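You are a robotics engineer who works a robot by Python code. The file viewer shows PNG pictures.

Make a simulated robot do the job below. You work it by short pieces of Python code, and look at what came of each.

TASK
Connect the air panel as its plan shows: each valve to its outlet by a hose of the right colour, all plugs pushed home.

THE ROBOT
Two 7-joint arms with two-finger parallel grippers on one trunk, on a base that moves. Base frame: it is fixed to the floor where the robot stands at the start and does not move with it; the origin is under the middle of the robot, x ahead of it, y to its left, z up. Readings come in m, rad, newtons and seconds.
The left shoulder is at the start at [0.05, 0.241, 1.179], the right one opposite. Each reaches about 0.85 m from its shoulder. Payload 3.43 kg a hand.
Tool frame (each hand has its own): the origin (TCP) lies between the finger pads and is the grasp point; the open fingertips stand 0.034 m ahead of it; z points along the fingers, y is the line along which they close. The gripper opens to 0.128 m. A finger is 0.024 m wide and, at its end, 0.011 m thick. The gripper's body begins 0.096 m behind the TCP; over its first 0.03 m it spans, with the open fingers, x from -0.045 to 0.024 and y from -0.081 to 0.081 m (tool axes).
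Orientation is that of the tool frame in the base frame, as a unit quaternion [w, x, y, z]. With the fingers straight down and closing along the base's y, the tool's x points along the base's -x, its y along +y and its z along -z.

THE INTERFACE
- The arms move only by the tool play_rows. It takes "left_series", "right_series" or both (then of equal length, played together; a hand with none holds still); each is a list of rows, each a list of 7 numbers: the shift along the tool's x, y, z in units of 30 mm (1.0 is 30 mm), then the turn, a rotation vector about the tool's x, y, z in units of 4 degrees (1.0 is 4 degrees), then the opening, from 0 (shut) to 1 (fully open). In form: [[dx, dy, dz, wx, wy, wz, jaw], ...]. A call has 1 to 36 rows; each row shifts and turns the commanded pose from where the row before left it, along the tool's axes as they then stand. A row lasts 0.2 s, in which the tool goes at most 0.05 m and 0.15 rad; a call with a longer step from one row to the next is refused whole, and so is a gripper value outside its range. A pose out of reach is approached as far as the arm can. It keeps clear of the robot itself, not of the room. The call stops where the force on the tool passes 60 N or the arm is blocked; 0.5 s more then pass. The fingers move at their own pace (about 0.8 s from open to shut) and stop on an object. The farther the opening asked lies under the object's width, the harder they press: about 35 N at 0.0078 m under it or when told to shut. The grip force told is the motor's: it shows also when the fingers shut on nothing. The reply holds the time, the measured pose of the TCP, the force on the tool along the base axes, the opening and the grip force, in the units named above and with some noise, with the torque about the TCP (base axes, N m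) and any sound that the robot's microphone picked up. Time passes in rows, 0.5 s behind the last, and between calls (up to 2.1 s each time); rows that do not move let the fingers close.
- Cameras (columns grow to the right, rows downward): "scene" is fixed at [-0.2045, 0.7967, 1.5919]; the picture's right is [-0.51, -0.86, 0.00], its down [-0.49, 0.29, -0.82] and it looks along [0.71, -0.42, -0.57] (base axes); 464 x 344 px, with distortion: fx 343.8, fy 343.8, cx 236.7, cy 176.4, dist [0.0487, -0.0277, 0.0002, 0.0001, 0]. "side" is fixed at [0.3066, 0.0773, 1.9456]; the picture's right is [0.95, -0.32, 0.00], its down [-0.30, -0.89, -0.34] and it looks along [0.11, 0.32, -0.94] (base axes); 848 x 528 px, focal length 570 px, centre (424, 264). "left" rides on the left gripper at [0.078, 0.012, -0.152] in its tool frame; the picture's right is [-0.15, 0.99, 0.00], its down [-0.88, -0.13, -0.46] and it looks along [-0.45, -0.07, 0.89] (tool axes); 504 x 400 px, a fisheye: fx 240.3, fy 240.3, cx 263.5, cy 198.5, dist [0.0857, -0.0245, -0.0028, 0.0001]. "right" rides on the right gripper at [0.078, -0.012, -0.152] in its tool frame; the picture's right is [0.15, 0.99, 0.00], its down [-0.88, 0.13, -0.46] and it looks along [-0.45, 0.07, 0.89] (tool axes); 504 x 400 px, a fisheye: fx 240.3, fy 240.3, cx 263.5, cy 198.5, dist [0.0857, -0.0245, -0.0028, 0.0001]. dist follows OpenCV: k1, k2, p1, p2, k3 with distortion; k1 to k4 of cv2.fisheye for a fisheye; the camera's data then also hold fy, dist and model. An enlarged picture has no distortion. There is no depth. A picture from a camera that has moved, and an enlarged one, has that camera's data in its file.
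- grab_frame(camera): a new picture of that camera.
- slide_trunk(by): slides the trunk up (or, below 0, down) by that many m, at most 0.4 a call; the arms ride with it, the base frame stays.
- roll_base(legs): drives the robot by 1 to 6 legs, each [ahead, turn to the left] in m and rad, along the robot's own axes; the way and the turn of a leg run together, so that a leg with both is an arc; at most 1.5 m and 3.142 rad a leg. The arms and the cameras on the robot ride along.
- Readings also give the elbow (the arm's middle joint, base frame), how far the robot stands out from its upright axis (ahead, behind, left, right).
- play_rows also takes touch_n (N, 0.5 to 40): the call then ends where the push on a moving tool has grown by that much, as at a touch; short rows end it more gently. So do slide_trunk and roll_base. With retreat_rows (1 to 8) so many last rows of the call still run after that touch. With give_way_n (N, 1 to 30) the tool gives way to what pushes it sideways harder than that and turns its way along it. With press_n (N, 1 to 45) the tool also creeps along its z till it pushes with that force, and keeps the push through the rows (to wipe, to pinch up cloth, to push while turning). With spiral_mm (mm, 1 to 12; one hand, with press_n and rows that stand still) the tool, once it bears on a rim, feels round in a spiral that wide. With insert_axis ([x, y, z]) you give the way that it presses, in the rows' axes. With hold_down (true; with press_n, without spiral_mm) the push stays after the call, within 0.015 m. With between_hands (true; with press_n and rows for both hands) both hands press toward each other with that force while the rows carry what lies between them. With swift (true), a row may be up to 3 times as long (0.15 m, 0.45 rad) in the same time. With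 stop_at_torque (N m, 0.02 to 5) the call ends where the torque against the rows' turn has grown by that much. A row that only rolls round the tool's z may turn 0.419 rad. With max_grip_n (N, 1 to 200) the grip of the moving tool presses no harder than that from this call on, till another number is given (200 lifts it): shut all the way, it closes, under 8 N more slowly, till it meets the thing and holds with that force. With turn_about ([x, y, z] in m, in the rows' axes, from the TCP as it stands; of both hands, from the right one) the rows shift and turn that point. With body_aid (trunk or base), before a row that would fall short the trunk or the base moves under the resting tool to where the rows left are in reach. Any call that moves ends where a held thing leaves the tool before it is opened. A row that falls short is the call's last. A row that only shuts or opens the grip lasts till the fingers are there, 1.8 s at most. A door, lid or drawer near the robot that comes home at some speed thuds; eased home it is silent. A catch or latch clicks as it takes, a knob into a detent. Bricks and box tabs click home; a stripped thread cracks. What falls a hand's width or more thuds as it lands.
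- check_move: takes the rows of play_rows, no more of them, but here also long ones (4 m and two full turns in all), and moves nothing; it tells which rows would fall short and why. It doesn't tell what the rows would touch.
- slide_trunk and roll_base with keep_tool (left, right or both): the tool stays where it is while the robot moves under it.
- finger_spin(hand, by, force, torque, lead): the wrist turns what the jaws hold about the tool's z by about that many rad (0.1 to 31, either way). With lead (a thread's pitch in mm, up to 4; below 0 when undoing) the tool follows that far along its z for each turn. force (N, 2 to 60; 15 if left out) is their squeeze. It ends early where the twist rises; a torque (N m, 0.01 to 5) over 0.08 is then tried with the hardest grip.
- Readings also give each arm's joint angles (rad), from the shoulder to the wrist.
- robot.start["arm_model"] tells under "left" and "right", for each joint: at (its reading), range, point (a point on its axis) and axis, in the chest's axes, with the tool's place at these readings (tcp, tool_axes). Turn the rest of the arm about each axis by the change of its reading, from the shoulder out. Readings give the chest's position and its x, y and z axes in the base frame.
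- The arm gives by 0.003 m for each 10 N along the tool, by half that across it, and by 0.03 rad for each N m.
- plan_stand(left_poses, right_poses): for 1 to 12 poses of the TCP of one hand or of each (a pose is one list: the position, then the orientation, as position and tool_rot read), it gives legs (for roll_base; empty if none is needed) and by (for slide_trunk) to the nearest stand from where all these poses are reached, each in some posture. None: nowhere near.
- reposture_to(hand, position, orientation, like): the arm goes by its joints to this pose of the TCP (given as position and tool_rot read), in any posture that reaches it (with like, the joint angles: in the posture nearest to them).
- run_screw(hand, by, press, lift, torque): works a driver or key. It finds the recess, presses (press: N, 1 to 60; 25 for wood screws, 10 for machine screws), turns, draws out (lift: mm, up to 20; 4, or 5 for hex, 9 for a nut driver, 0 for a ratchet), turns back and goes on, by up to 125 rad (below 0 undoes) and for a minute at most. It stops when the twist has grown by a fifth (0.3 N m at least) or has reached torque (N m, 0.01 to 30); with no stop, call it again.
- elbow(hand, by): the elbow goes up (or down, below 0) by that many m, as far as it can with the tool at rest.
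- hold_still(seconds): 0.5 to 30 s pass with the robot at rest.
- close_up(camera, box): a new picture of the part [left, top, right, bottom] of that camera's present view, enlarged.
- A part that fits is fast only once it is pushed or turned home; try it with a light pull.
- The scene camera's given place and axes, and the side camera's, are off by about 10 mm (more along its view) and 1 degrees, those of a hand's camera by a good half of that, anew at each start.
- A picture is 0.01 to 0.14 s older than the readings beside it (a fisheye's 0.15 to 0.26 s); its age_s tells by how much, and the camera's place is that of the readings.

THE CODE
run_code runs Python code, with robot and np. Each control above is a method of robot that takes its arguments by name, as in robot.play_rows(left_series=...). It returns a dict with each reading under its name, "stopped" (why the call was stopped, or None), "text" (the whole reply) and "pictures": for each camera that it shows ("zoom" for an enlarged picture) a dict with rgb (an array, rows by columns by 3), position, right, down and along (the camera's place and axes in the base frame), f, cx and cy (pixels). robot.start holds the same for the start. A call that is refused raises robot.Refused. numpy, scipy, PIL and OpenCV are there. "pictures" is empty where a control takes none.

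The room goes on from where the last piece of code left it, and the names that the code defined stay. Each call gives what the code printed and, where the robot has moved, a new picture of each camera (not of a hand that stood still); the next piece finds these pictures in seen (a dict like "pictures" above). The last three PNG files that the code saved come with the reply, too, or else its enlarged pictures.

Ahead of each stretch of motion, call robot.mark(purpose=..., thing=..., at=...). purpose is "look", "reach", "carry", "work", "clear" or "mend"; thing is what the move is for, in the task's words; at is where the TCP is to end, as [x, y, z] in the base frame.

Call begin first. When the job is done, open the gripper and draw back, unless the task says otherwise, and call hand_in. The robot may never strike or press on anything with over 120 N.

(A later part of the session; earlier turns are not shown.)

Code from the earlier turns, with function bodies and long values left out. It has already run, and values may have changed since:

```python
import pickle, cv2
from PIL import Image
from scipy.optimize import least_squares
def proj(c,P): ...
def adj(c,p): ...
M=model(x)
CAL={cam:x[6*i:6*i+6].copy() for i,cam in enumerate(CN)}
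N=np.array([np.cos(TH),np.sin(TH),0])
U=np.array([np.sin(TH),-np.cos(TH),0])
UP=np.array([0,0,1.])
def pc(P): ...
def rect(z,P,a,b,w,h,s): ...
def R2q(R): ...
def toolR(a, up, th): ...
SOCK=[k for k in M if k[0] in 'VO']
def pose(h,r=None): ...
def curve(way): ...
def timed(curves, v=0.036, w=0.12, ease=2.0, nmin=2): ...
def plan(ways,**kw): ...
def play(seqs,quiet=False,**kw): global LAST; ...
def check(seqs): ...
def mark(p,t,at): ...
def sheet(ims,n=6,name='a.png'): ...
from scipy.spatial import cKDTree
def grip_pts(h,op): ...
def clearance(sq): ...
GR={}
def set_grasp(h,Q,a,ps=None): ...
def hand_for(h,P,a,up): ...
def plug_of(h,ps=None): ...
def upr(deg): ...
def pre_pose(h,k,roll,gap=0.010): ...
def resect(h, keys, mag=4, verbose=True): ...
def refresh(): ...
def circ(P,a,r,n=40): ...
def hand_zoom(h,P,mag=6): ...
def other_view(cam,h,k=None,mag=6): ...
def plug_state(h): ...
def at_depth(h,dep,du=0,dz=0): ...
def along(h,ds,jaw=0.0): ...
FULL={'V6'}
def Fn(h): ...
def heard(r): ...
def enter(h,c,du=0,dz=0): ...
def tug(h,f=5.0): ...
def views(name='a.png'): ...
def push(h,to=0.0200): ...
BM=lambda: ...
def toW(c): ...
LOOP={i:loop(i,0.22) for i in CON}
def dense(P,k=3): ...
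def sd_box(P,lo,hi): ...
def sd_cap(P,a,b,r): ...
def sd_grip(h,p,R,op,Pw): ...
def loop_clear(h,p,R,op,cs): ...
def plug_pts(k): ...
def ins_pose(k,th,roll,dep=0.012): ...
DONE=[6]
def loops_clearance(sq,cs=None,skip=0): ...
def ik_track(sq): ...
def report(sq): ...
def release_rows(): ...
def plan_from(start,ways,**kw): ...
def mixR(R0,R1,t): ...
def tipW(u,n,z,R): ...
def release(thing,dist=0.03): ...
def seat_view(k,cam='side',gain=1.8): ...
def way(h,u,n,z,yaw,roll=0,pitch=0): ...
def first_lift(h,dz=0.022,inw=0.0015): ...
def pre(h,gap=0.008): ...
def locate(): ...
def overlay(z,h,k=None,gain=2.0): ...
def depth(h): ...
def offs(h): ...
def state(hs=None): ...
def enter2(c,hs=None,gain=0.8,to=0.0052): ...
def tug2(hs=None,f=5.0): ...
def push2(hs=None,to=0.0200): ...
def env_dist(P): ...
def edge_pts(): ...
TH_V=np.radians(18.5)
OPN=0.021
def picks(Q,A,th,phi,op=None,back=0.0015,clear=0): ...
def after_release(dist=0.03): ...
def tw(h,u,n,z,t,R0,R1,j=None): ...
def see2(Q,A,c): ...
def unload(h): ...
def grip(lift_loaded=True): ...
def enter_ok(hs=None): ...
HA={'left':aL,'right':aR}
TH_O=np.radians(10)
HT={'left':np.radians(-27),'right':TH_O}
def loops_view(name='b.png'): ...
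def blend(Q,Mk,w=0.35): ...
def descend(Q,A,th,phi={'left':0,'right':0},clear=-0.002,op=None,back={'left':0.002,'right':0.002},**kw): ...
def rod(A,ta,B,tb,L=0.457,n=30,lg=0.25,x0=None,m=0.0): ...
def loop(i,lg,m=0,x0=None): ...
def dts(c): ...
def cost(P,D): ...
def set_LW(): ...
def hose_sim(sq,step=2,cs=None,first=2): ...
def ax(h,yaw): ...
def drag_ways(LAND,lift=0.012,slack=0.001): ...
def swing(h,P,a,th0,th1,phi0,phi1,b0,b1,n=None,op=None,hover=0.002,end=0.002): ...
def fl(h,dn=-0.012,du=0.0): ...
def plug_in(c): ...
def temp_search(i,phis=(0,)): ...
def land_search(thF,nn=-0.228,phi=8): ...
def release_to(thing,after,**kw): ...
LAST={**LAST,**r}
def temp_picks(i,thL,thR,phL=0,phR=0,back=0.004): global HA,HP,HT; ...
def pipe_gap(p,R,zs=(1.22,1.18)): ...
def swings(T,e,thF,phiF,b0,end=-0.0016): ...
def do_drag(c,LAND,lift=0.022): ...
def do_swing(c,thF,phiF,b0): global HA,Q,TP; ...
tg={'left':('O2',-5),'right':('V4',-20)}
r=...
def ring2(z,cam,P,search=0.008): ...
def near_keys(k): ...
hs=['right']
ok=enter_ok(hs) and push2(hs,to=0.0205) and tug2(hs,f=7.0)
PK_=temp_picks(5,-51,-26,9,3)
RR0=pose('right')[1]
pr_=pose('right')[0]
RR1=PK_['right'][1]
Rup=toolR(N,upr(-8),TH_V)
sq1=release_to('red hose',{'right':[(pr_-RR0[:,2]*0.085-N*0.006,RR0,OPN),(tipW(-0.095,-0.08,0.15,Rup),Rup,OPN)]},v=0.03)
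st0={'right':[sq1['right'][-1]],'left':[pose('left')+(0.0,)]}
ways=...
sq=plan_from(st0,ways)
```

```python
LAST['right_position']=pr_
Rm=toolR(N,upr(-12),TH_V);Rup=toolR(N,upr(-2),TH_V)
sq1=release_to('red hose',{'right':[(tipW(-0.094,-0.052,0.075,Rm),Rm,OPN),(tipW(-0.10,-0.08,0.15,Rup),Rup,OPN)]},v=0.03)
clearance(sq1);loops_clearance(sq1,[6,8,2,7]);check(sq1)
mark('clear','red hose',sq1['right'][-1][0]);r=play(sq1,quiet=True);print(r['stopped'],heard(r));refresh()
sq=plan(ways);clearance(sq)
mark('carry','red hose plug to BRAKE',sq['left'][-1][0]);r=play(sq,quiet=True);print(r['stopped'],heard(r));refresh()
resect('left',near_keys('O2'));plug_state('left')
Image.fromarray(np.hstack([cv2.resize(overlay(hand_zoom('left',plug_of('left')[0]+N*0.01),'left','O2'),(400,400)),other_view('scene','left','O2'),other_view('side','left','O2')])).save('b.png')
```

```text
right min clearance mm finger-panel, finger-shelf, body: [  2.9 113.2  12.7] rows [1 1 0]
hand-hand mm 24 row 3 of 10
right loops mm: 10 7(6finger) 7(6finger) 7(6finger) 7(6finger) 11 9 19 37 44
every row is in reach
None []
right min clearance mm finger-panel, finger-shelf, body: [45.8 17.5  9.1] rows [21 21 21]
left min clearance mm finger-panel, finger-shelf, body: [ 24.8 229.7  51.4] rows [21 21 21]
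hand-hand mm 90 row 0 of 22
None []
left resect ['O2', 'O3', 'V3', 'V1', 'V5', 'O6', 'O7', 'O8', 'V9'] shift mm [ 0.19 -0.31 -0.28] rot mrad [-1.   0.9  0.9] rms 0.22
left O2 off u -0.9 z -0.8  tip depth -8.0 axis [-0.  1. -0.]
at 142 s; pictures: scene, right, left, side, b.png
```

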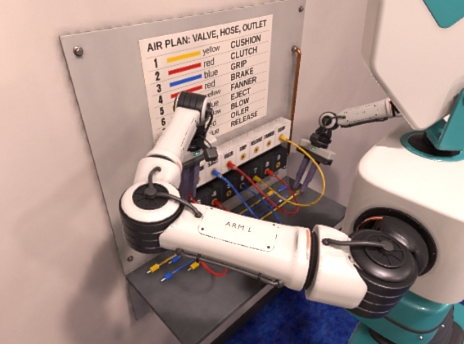

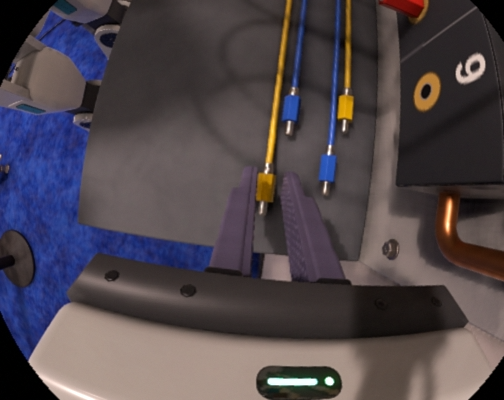

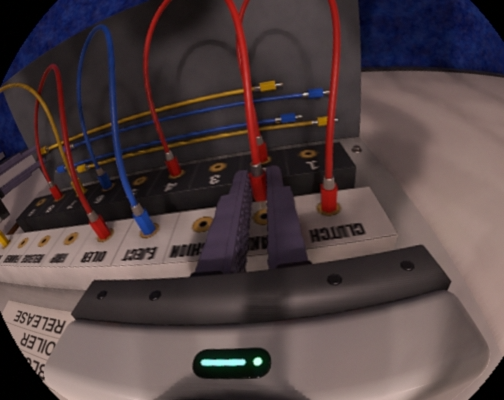

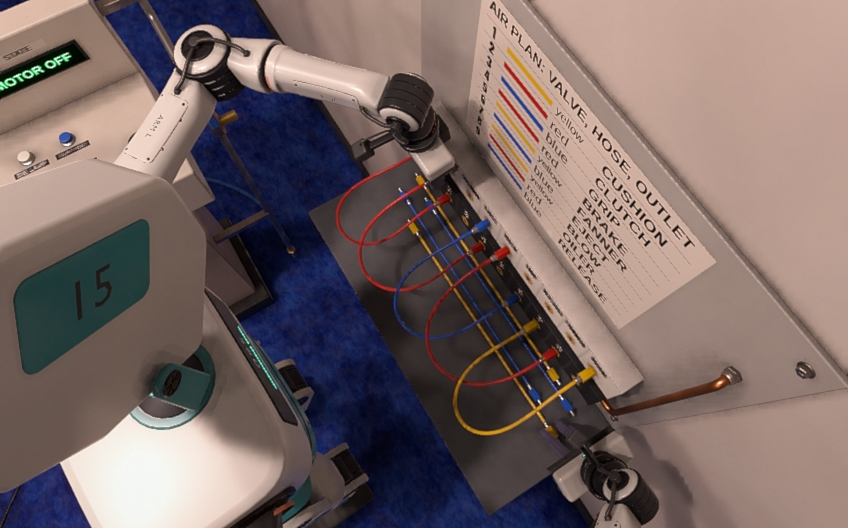

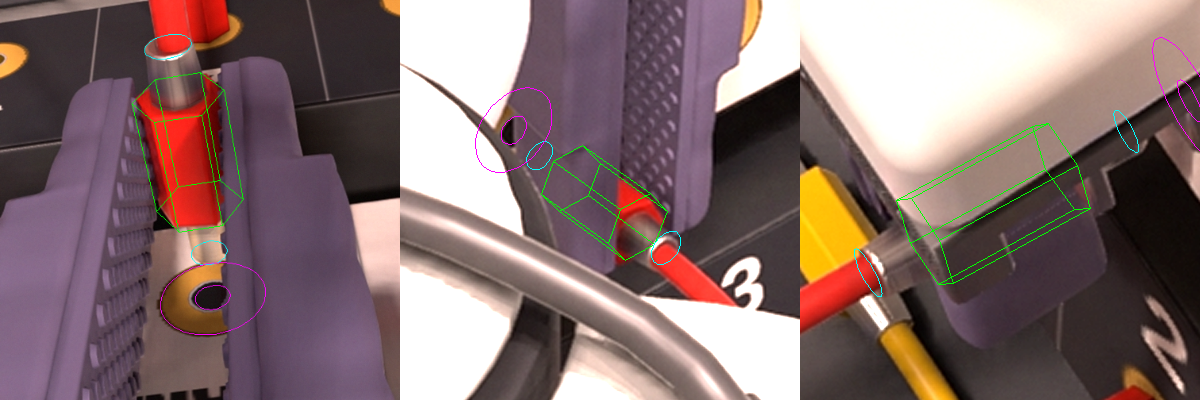

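```python
g,at=GR['left'];GR['left']=(g+np.array([-0.0002,0,0.0007]),at)
hs=['left'];enter2('red',hs,gain=0.85,to=0.0056)
ok=enter_ok(hs) and push2(hs,to=0.0205) and tug2(hs,f=7.0);print(ok)
Image.fromarray(overlay(hand_zoom('left',plug_of('left')[0]+N*0.01),'left','O2')).save('a.png')
```

```text
None []
left O2 off u 0.0 z 0.9  tip depth 3.9 axis [ 0.004  1.    -0.005]
    F [ 0.6 -4.   0.1]
None []
left O2 off u -0.1 z 2.0  tip depth 9.2 axis [ 0.005  1.    -0.027]
    F [ -0.8 -20.9   3.3]
False
at 146 s; pictures: scene, left, side, a.png
```

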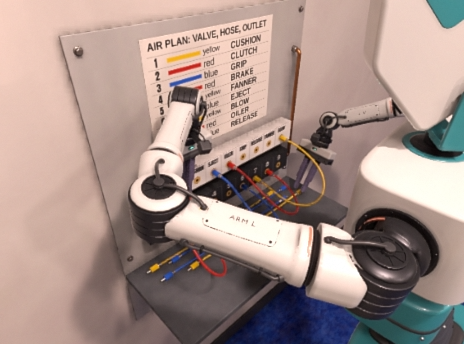

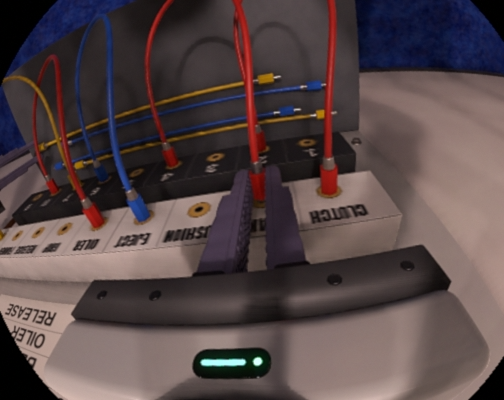

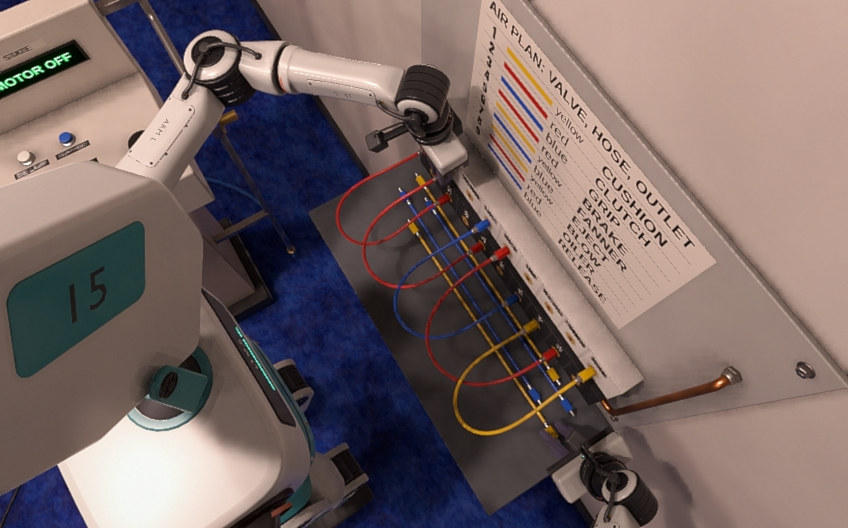

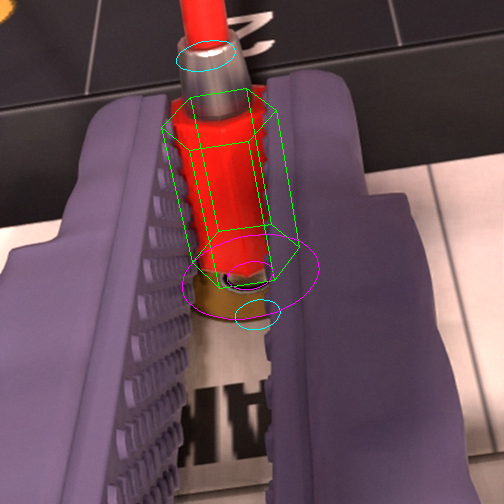

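```python
print(LAST['left_opening'],LAST['left_grip_force'],LAST['left_torque'])
sheet([other_view('scene','left','O2'),other_view('side','left','O2')],2,'b.png')
sheet([seat_view('O2','side'),seat_view('O2','scene'),seat_view('O2','left'),seat_view('O1','left')],2,'c.png')
z=hand_zoom('left',plug_of('left')[0],6);Image.fromarray(cv2.resize(np.clip(z['rgb'][0:360,90:400]*2.0,0,255).astype(np.uint8),None,fx=2.5,fy=2.5,interpolation=cv2.INTER_CUBIC)).save('a.png')
```

```text
0.0127 35.2 [-0.1, 0.64, 0.01]
at 146 s; pictures: b.png, c.png, a.png
```

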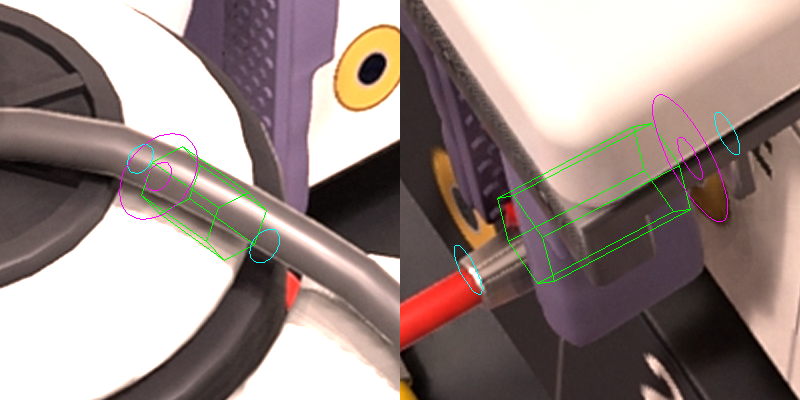

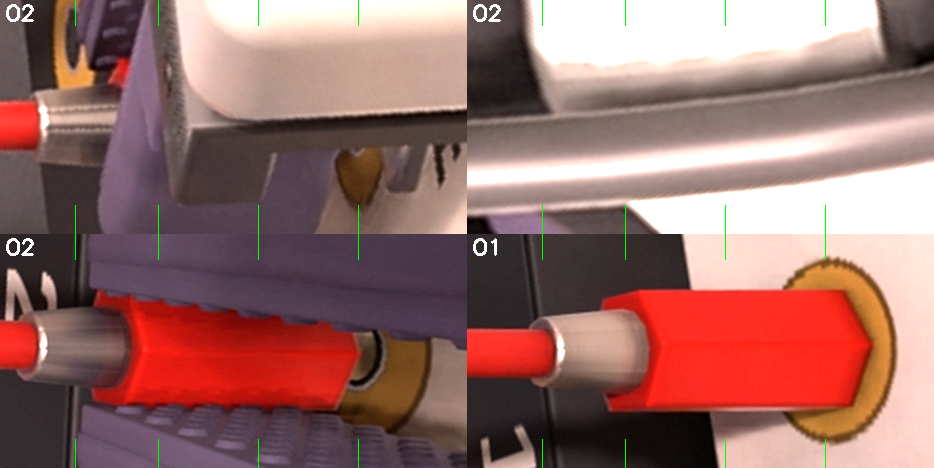

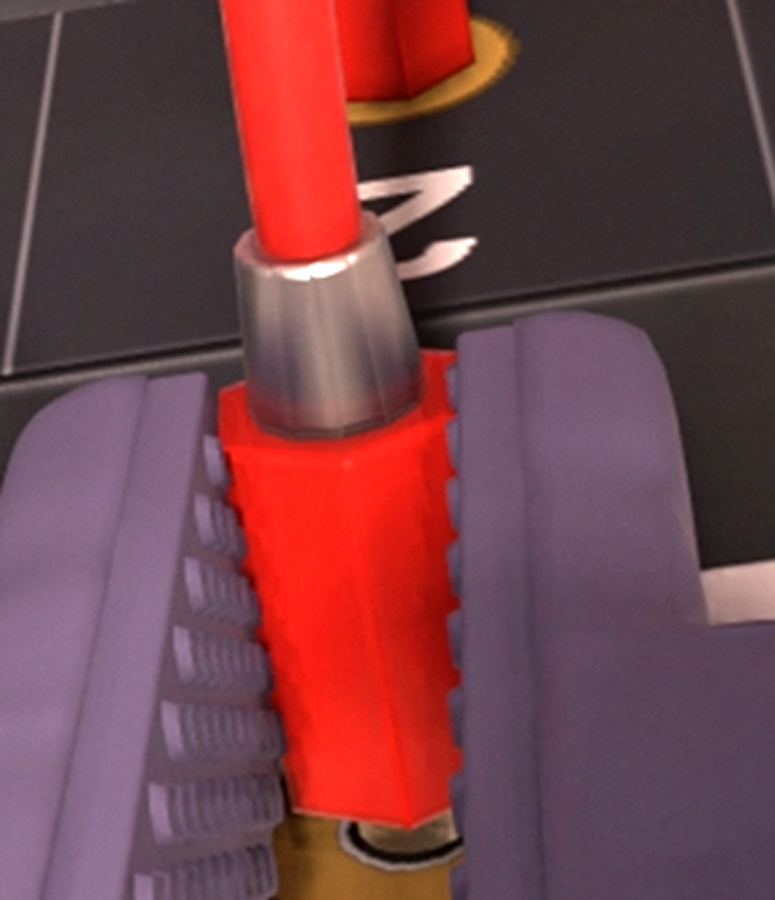

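```python
mark('work','red hose plug into BRAKE',pose('left')[0]+N*0.004)
p,R=pose('left')
r=play({'left':[(p+N*d+UP*0.001,R,0.0) for d in(0.0005,0.002,0.0035,0.005,0.005,0.005)]},touch_n=12,quiet=True);print(r['stopped'],heard(r));state(['left'])
sheet([seat_view('O2','side'),seat_view('O2','left')],2,'c.png')
```

```text
None ['heard: snap']
left O2 off u -0.1 z 2.4  tip depth 13.2 axis [ 0.004  0.999 -0.037]
    F [ -0.7 -23.    3.9]
at 147 s; pictures: scene, left, side, c.png
```

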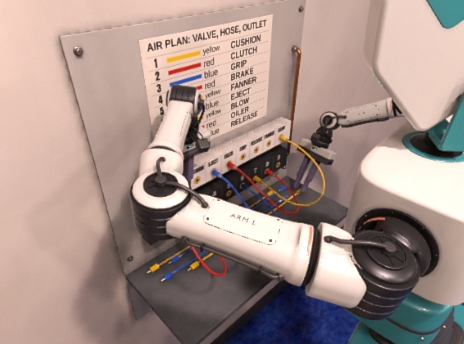

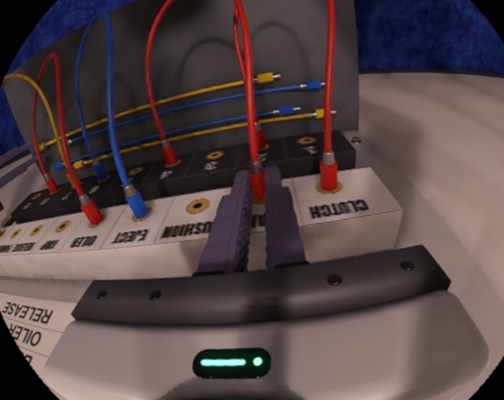

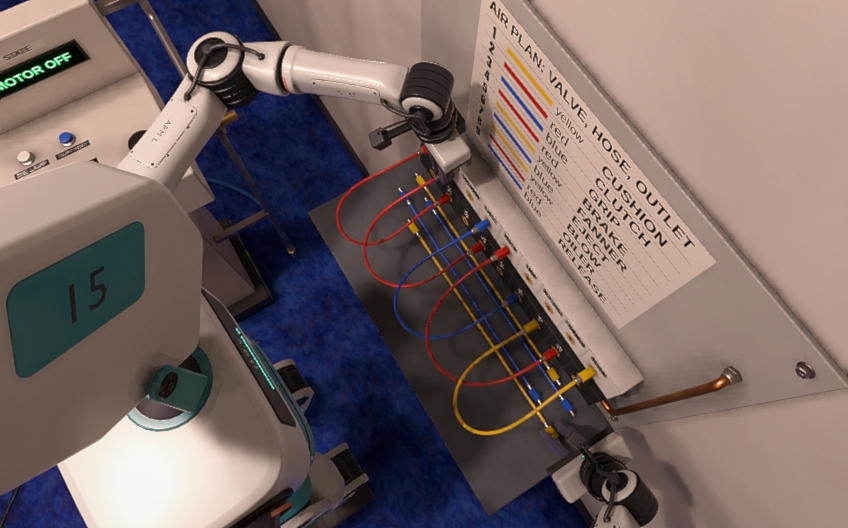

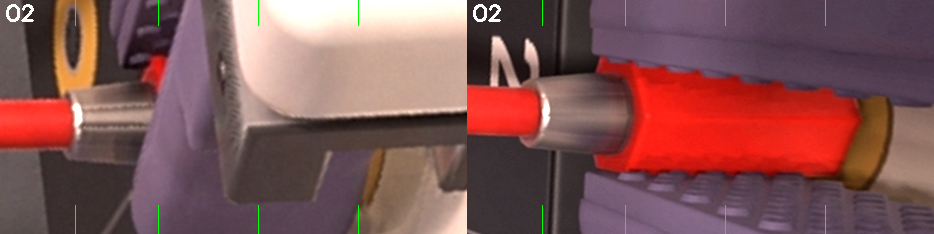

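```python
print(tug2(['left'],f=6.5))
RL0=pose('left')[1];RL1=PK_['left'][1];keep=pose('left')[0]
sq1=release_to('red hose',{'left':[tw('left',-0.205,-0.045,0.16,0,RL0,RL0)]},v=0.03)
waysL={'left':[tw('left',-0.285,-0.075,0.145,0.3,RL0,RL1),tw('left',-0.295,-0.095,0.06,0.6,RL0,RL1),tw('left',-0.265,-0.085,-0.025,0.88,RL0,RL1),tw('left',-0.225,-0.074,-0.075,1,RL0,RL1),(PK_['left'][0]+UP*0.016-U*0.004,RL1,OPN)]}
sq=plan_from(sq1,waysL);clearance(sq);loops_clearance(sq);ik_track(sq);print('pipe',[pipe_gap(p,R,(1.25,1.2,1.15)) for p,R,j in sq['left']])
```

```text
None []
left O2 off u -0.2 z 1.7  tip depth 12.6 axis [0.002 1.    0.008]
    F [1.6 9.9 1.7]
O2 HOLDS
True
left min clearance mm finger-panel, finger-shelf, body: [ 4.5 17.5 20.7] rows [ 1 24 24]
hand-hand mm 412 row 0 of 25
left loops mm: 0(4tip) 2(4tip) 2(4tip) 15 32 41 44 45 44 44 44 44 41 32 23 26 36 46 55 68 73 67 43 18 10
left min joint margin 0.41 end q [ 1.02  0.88 -1.43  1.25 -0.82  0.99 -1.81]
pipe [197, 197, 197, 199, 189, 177, 172, 167, 150, 133, 119, 110, 103, 98, 94, 91, 88, 86, 85, 85, 87, 92, 99, 106, 109]
at 148 s; pictures: scene, side, 1159_zoom.png, 1160_zoom.png, 1161_zoom.png
```

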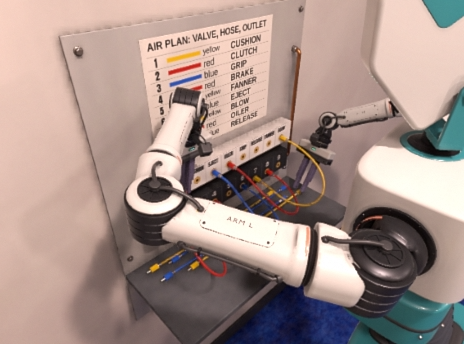

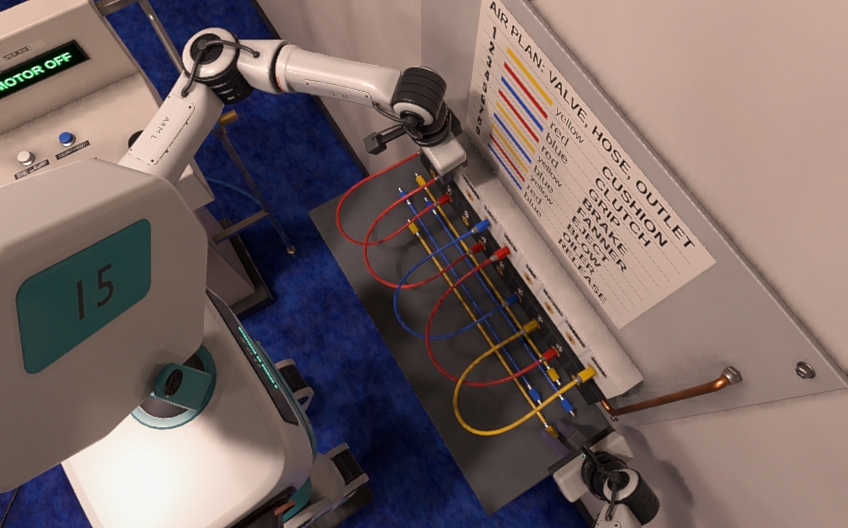

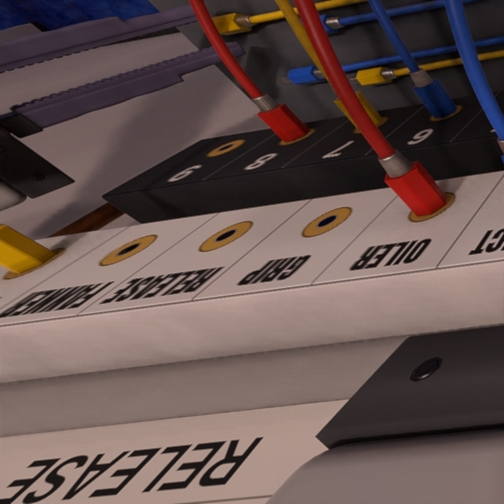

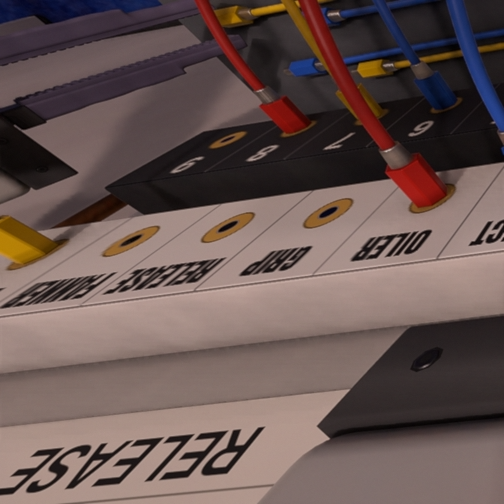

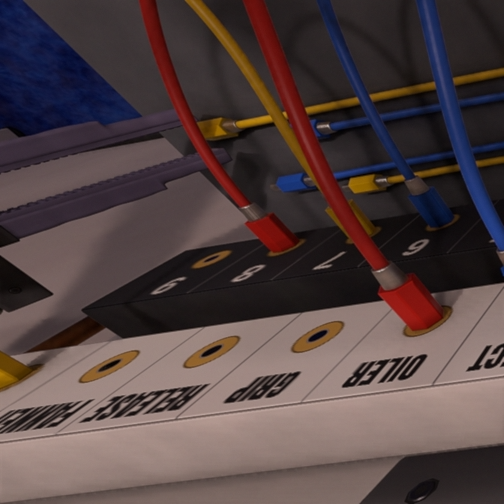

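```python
mark('clear','red hose',sq1['left'][-1][0]); r=play(sq1,quiet=True); refresh()
print(pose('left')[0], pc(pose('left')[0]))
sq=plan(waysL); report(sq)
```

```text
[0.4517 0.5501 1.1158] [-0.2035 -0.0534  0.1925]
left min clearance mm finger-panel, finger-shelf, body: [37.  17.5 20.7] rows [ 0 17 17]
hand-hand mm 460 row 0 of 18
left loops mm: 45 44 44 44 44 42 32 23 26 36 46 55 68 73 67 43 18 10
left min joint margin 0.36 end q [ 1.01  0.88 -1.41  1.24 -0.82  1.   -1.81]
every row is in reach
at 150 s; pictures: scene, left, side
```

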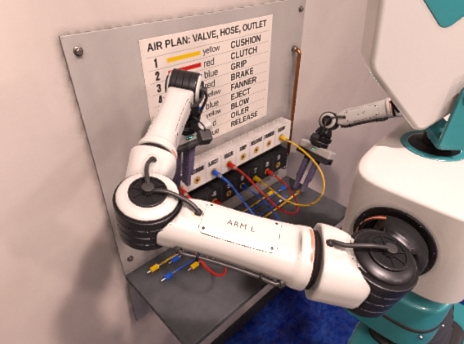

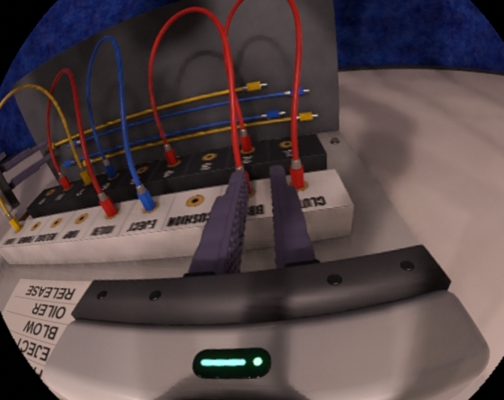

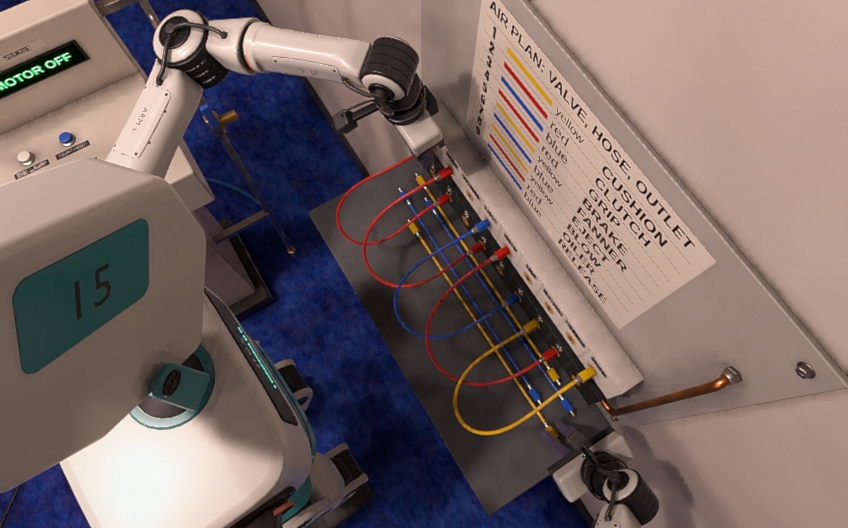

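```python
mark('reach','yellow hose',PK_['left'][0]); r=play(sq); refresh()
print(pc(pose('left')[0]), pc(pose('right')[0]))
Q=see2({'left':M['L5'],'right':M['R5']},HA,'yellow')
print({h:pc(Q[h]) for h in Q}, pc(M['L5']), pc(M['R5']))
import inspect
```

```text
left rows 18 err mm [0.3 0.5 0.9] rot deg [-0.33 -0.07  0.17]
t 154.2 stopped: None
  left pc [-227.9364  -73.8542  -73.0798] F(u,n,z) [-0.2 -0.1  0. ] T [0.0, 0.0, -0.02] open 0.0207 grip 0.0 q [ 1.06  0.88 -1.48  1.24 -0.77  0.99 -1.83]
  right pc [309.9178 -65.1412 -72.2798] F(u,n,z) [-0.7  0.3 -1.2] T [-0.01, -0.03, 0.02] open 0.0215 grip 0.1 q [ 1.44  1.12 -1.89  1.44 -1.08  0.96 -1.44]
  > left joints allow a turn about the tool's z of: [1.222, -5.411]
[-0.2282 -0.0736 -0.0738] [ 0.3088 -0.0652 -0.0723]
left plug moved by [2.1 2.1 0. ] score 0.092
right plug moved by [-0.3 -0.5  0. ] score 0.202
{'left': array([-0.1997, -0.0678, -0.1164]), 'right': array([ 0.2987, -0.0642, -0.1164])} [-0.2018 -0.0699 -0.1164] [ 0.299  -0.0637 -0.1164]
at 154 s; pictures: scene, left, side, a.png
```

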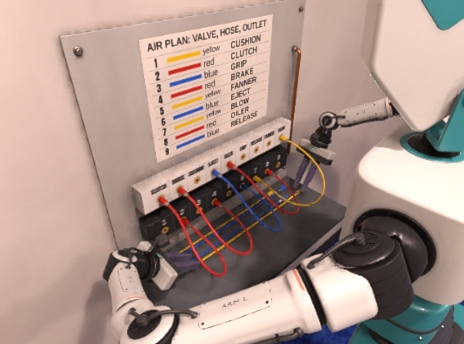

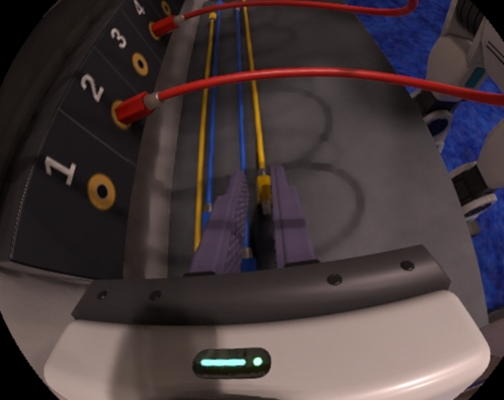

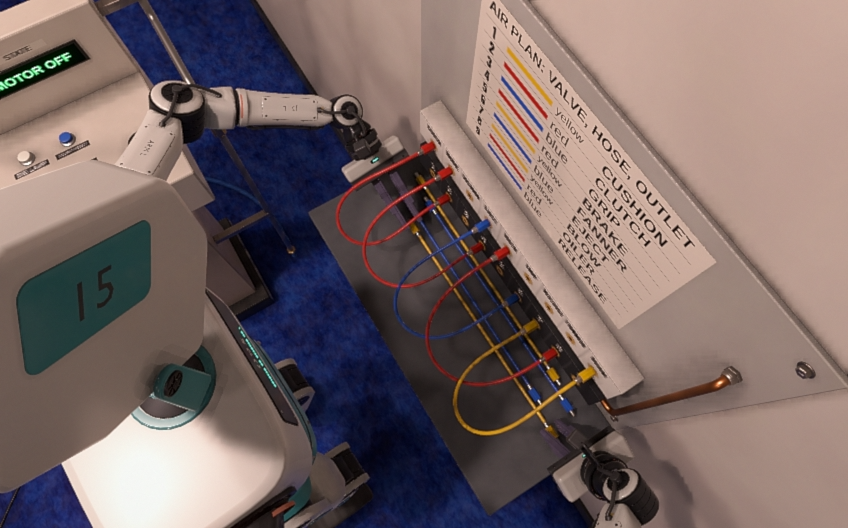

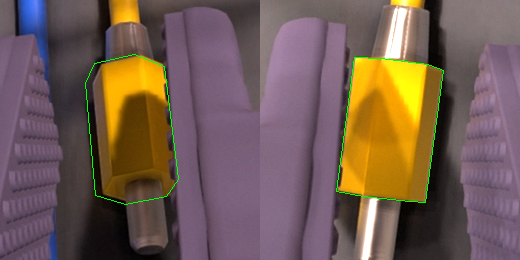

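```python
Q['left']=Q['left']-N*0.0008
mark('reach','yellow hose',Q['left'])
descend(Q,HA,HT,phi=HP,back={'left':0.008,'right':0.004},clear={'left':-0.0018,'right':-0.002},op=0.0205)
Q=see2(Q,HA,'yellow')
for h in Q: set_grasp(h,Q[h],HA[h])
```

```text
left lowest mm over shelf -0.9 F [-0.3 -0.2  2.3]
right lowest mm over shelf -0.9 F [ 1.3 -1.2  3.3]
None []
left plug moved by [-1.1 -1.1  0. ] score 0.124
right plug moved by [ 0.1 -0.5  0. ] score 0.157
left plug in tool mm [-8.3463  0.9056 30.5302] axis [-0.6307  0.0004 -0.7761] lean -50.90062810490092
right plug in tool mm [-1.8141 -0.3235 31.0452] axis [-0.8978 -0.0002 -0.4403] lean -26.125363814431402
at 156 s; pictures: scene, right, left, side, a.png
```

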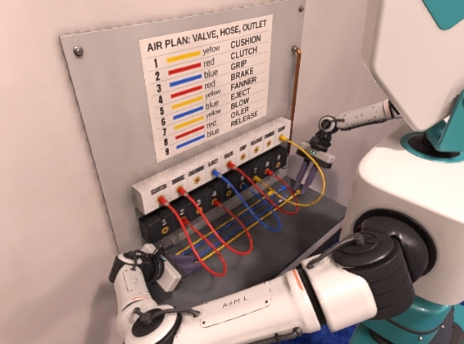

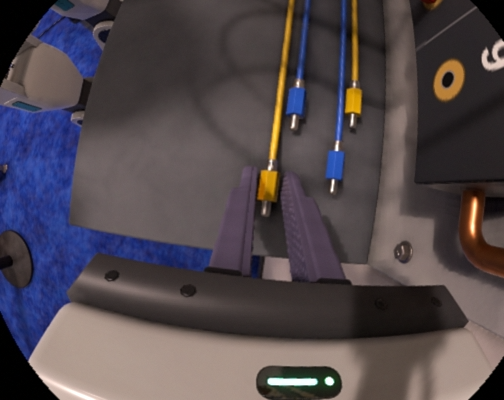

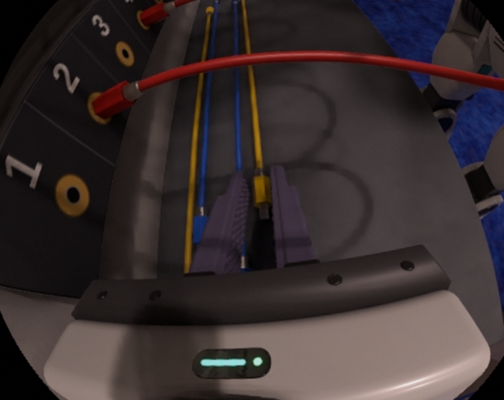

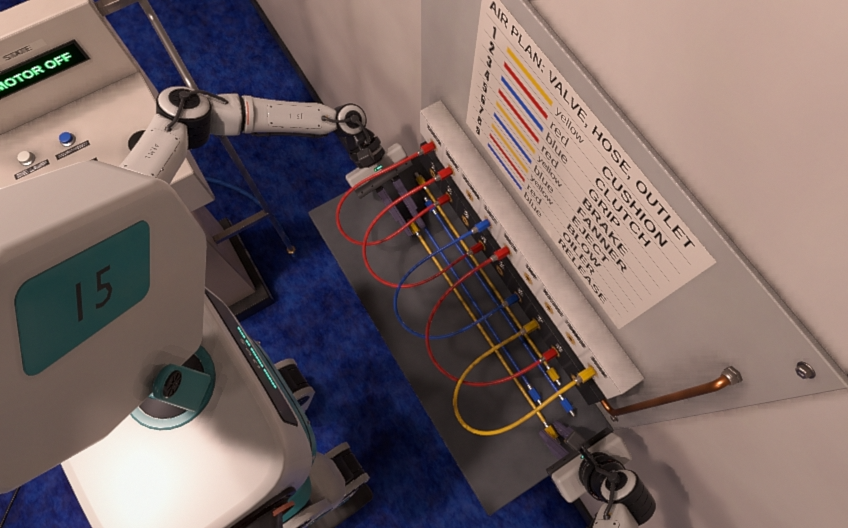

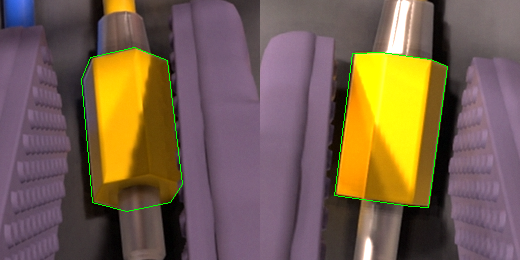

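```python
LAND={'left':(-0.25,-0.227),'right':(0.25,-0.229)}
ways,T,e=drag_ways(LAND,lift=0.022);sq=plan(ways,v=0.026,w=0.1);report(sq)
thF={'left':TH_V,'right':TH_O};land_search(thF)
print([pipe_gap(*s[:2]) for s in sq['left']])
```

```text
left min clearance mm finger-panel, finger-shelf, body: [58.5  2.4 19.5] rows [0 9 0]
right min clearance mm finger-panel, finger-shelf, body: [51.1  2.1 10.8] rows [0 9 0]
hand-hand mm 470 row 8 of 10
left loops mm: 8 1(2cam) 9 18 29 43 57 63 71 76
right loops mm: 29 30 27 25 30 37 45 44 45 47
left min joint margin 0.77 end q [ 0.67  1.31 -1.31  1.73 -0.79  0.83 -1.95]
right min joint margin 0.39 end q [ 1.01  1.47 -1.6   2.11 -1.56  0.77 -1.01]
every row is in reach
-0.08 l  103       80       60       47       35        7      -13(2b) | r    0(7b)  -17(7b)  -20(7b)   -9(7b)    0        6       11    
-0.06 l   88       69       56       41       15       -9(2b)  -25(2b) | r   16       -3(7b)  -18(7b)  -18(7b)   -9(7b)    0        5    
-0.04 l   76       62       46       21       -4(2b)  -23(2b)  -18(2b) | r   32       13       -4(7b)  -17(7b)  -18(7b)   -8(7b)    1    
-0.02 l   67       49       27        2      -19(2b)  -19(2b)   -6(2b) | r   48       31       12       -5(7b)  -17(7b)  -18(7b)   -7(7b)
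+0.00 l   51       31        8      -16(2b)  -21(2b)   -6(2b)   -9(4b) | r   65       49       31       12       -5(7b)  -16(7b)  -17(7b)
+0.02 l   33       13      -10(2b)  -24(2b)   -9(2b)   -5(4b)  -18(4b) | r   83       67       49       31       11       -5(7b)  -16(7b)
+0.04 l   17       -4(2b)  -27(2b)  -11(2b)   -2(4b)  -15(4b)  -16(4b) | r   97       83       68       50       31       10       -6(7b)
+0.06 l    0      -22(2b)  -13(2b)    0      -15(4b)  -15(4b)   -6(4b) | r  111       93       77       64       50       29        9    
+0.08 l  -15(2b)  -18(2b)   -1(2b)  -13(4b)  -15(4b)   -6(4b)    5     | r  125      105       86       70       56       46       27    
[124, 108, 98, 93, 91, 90, 90, 90, 90, 90]
at 156 s; pictures: scene, side
```

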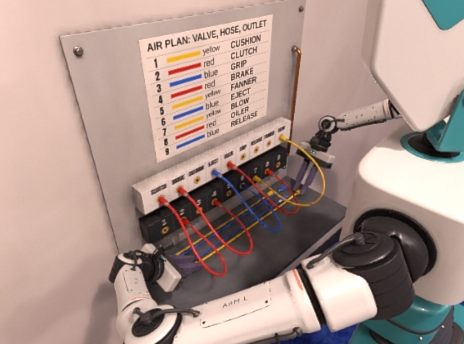

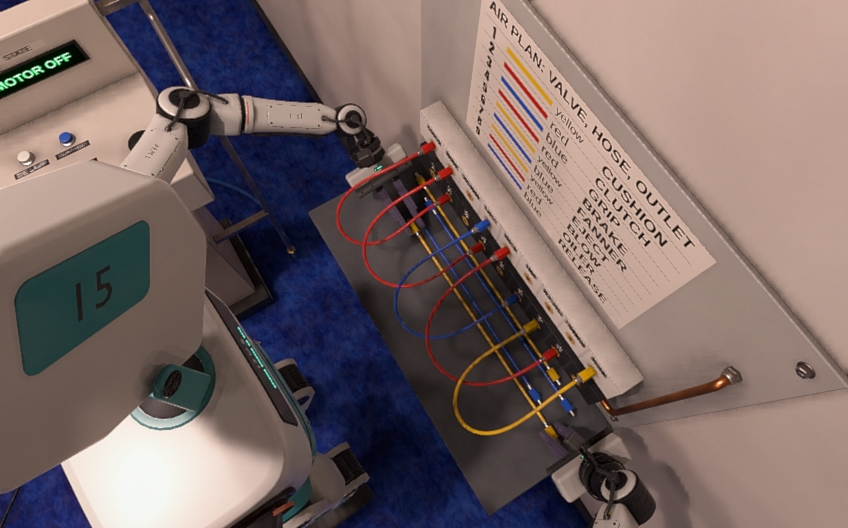

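```python
ok=do_drag('yellow',LAND);print(ok)
```

```text
grip [(0.0141, 35.2, array([-1.8,  0.7,  2.4])), (0.0143, 34.9, array([ 0.7, -1.1,  1.9]))]
None [] [-0.0476, 0.7751, 1.1531] [0.812, 1.312, -1.473, 1.731, -0.731, 0.808, -1.997]
left lowest -0.3 [-0.2484 -0.2275 -0.1162] [-1.1 -0.7 -0.3] 0.0141
right lowest -0.6 [ 0.2478 -0.2296 -0.1163] [0.4 0.6 0.4] 0.0143
True
at 159 s; pictures: scene, right, left, side, a.png
```

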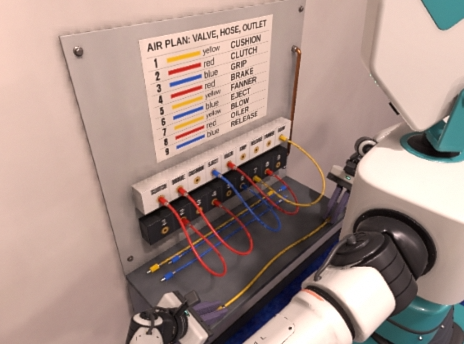

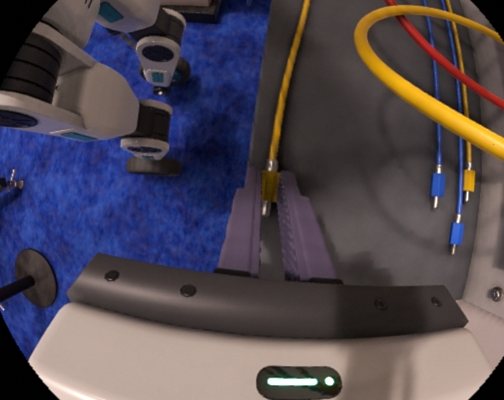

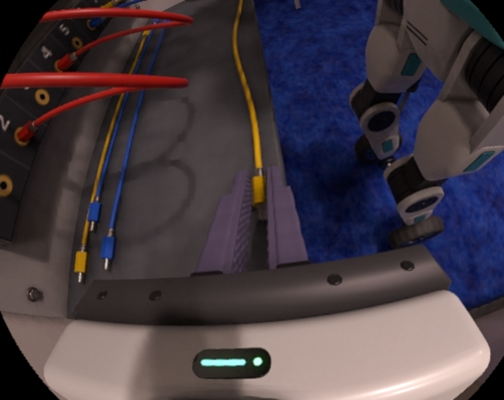

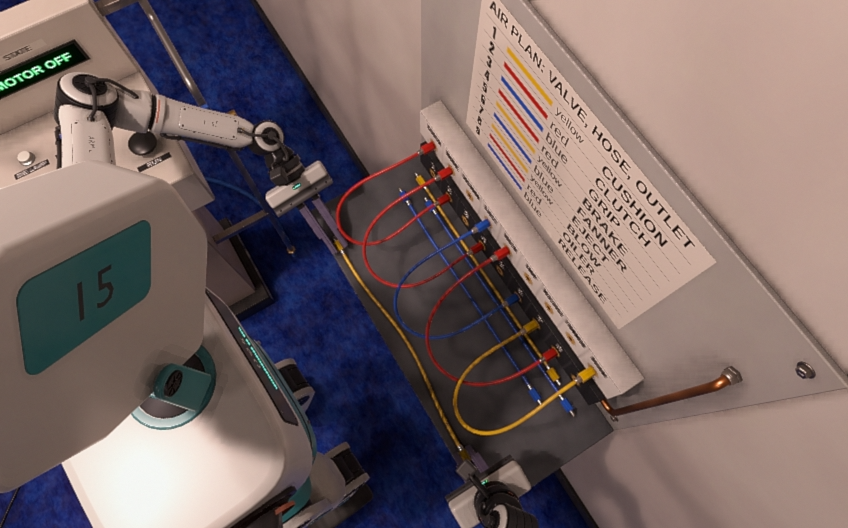

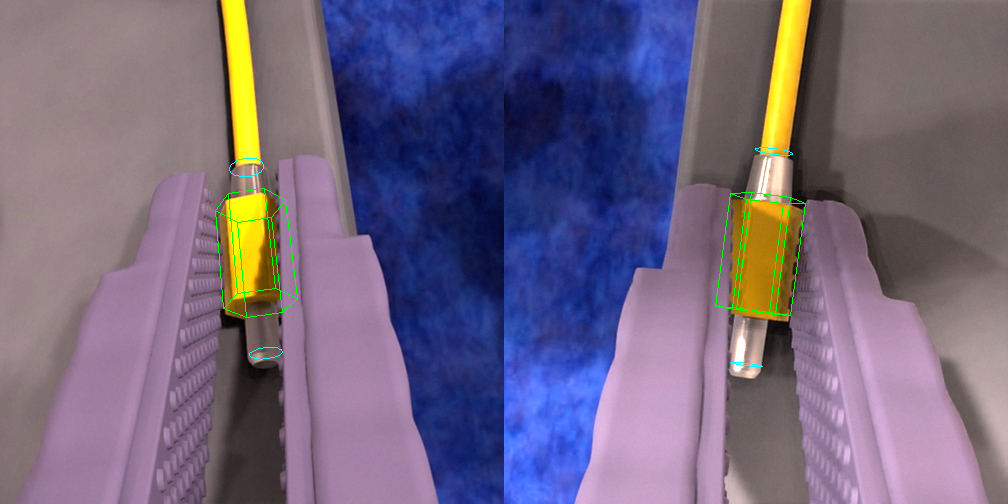

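```python
do_swing('yellow',thF,{'left':7,'right':7},{'left':0.008,'right':0.004})
```

```text
None []
left lowest -0.0 [ 1.9 -0.3  3.6]
right lowest 0.5 [ 0.1 -0.3  3.7]
left plug moved by [ 0.1 -0.4  0. ] score 0.129
right plug moved by [ 2.4 -0.2  0. ] score 0.131
left plug in tool mm [-1.8872  2.3807 33.4892] axis [-0.948  -0.0001  0.3184] lean 18.564602372156035
right plug in tool mm [-4.621  -0.7453 32.6713] axis [-0.9849 -0.0037  0.1733] lean 9.979857948588988
at 163 s; pictures: scene, right, left, side, a.png
```

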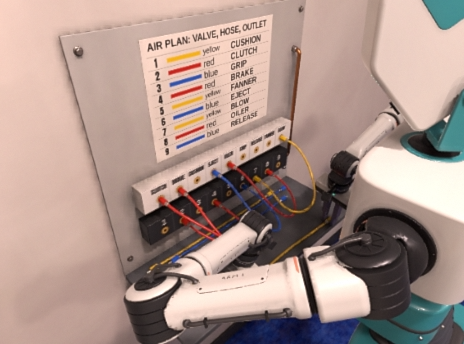

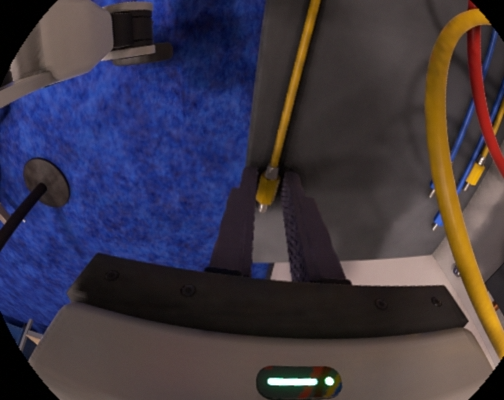

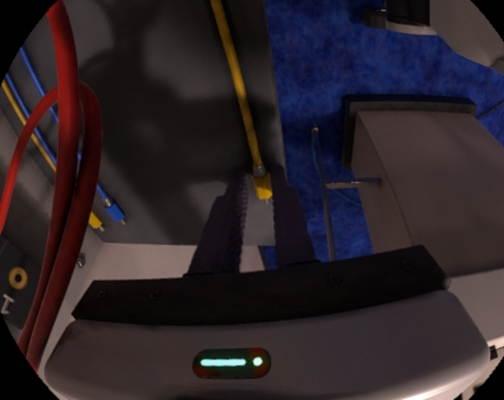

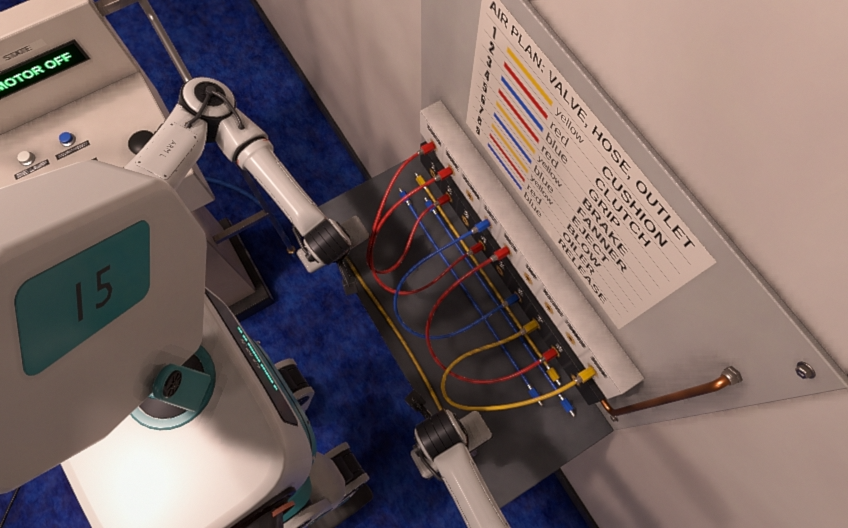

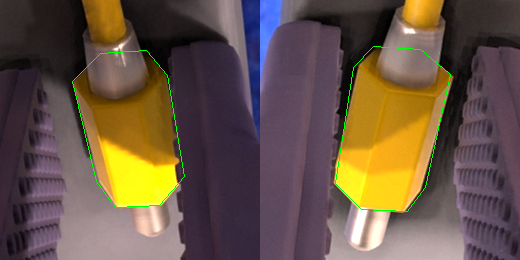

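```python
for h in Q: set_grasp(h,Q[h]+HA[h]*0.0012-UP*0.0005,HA[h])
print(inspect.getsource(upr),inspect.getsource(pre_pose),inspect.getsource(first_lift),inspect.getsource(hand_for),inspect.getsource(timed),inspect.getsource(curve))
for h,k,rs in(('left','V5',range(6,30,2)),('right','O8',range(-10,36,5))):
    for ro in rs:
        o=[]
        for gap in(0.008,-0.013):
            p,R=pre_pose(h,k,ro,gap=gap);d,c,pt=loop_clear(h,p,R,0.015,DONE);f_,b_=grip_pts(h,0.015)
            d2=loop_clear(h,p,R,OPN,DONE)[0]
            o.append('%d(%d%s) open %d env %d'%(d*1000,c,pt,d2*1000,1000*min(env_dist(f_@R.T+p).min(),env_dist(b_@R.T+p).min())))
        print(h,k,ro,o)
for rl in(12,16,20):
    o=[]
    for rr in(0,10,15,20,25):
        Ws=[]
        for h,k,ro in(('left','V5',rl),('right','O8',rr)):
            p,R=pre_pose(h,k,ro,gap=0.0);f_,b_=grip_pts(h,0.015);Ws.append(np.vstack([f_,b_])@R.T+p)
        o.append(round(cKDTree(Ws[0]).query(Ws[1])[0].min()*1000))
    print(rl,o)
for c in (6,8,7): print(c,np.round(LOOP[c][::2]*1000).astype(int).tolist())
```

```text
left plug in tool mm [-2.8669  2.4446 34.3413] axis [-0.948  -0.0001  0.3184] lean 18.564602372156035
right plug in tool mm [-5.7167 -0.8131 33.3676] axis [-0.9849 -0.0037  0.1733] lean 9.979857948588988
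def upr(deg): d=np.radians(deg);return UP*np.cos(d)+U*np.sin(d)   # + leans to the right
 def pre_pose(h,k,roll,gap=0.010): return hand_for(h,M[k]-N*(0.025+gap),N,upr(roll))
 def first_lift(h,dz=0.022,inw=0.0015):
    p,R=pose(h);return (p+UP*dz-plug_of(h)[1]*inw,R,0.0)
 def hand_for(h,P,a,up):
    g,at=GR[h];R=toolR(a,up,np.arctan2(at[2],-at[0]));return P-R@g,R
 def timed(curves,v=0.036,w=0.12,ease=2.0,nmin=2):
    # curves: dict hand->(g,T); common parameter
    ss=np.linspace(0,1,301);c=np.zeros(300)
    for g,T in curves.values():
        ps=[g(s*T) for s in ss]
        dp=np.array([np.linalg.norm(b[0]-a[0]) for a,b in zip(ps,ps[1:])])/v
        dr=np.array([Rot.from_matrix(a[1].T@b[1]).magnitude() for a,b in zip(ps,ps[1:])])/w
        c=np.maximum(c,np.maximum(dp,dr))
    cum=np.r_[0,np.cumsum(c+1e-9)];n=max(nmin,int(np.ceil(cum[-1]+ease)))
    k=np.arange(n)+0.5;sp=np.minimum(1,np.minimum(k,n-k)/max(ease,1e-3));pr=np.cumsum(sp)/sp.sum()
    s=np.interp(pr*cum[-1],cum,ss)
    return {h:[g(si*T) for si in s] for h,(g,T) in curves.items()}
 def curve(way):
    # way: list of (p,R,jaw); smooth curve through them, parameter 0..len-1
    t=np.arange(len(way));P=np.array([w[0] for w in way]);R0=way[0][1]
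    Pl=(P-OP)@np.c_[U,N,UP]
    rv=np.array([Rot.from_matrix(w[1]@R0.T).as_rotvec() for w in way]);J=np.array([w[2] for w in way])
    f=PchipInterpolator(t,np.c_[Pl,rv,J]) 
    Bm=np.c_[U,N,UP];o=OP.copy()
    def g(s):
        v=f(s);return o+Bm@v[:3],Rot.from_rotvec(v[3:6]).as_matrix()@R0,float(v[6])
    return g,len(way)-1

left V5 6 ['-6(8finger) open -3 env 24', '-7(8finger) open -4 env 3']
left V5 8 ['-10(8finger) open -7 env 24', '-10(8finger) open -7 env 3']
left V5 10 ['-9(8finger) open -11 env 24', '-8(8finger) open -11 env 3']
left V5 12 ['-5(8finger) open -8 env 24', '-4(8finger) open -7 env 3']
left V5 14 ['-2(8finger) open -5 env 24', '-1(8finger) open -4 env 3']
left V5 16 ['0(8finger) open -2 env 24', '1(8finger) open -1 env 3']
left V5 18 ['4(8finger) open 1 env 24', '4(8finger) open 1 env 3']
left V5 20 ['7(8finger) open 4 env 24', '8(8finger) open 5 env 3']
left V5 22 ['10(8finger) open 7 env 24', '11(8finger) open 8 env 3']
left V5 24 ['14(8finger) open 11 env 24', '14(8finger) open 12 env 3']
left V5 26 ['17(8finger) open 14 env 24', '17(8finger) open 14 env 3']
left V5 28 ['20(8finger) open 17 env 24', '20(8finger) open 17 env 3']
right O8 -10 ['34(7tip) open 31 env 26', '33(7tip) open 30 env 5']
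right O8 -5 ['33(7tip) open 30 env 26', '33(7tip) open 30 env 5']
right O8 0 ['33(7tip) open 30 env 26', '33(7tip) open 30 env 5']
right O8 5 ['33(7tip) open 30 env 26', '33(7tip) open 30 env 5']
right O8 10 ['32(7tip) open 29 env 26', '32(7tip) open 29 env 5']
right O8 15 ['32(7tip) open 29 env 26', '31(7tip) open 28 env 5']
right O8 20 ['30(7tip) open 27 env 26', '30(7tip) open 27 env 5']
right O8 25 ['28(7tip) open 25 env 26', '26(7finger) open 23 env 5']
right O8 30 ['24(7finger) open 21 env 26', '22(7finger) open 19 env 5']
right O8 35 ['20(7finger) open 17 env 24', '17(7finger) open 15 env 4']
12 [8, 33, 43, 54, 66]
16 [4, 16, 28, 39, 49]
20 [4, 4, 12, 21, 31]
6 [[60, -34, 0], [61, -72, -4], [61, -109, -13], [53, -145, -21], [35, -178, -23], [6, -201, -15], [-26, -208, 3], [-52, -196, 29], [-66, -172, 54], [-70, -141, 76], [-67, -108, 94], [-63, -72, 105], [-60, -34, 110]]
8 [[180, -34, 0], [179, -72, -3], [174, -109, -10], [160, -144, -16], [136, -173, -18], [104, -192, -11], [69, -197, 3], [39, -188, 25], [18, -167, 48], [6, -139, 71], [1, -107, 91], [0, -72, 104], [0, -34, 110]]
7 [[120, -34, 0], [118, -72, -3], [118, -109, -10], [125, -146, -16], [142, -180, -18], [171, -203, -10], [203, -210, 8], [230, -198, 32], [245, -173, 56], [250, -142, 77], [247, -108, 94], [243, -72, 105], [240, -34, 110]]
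at 163 s; pictures: none, as the robot has not moved
```

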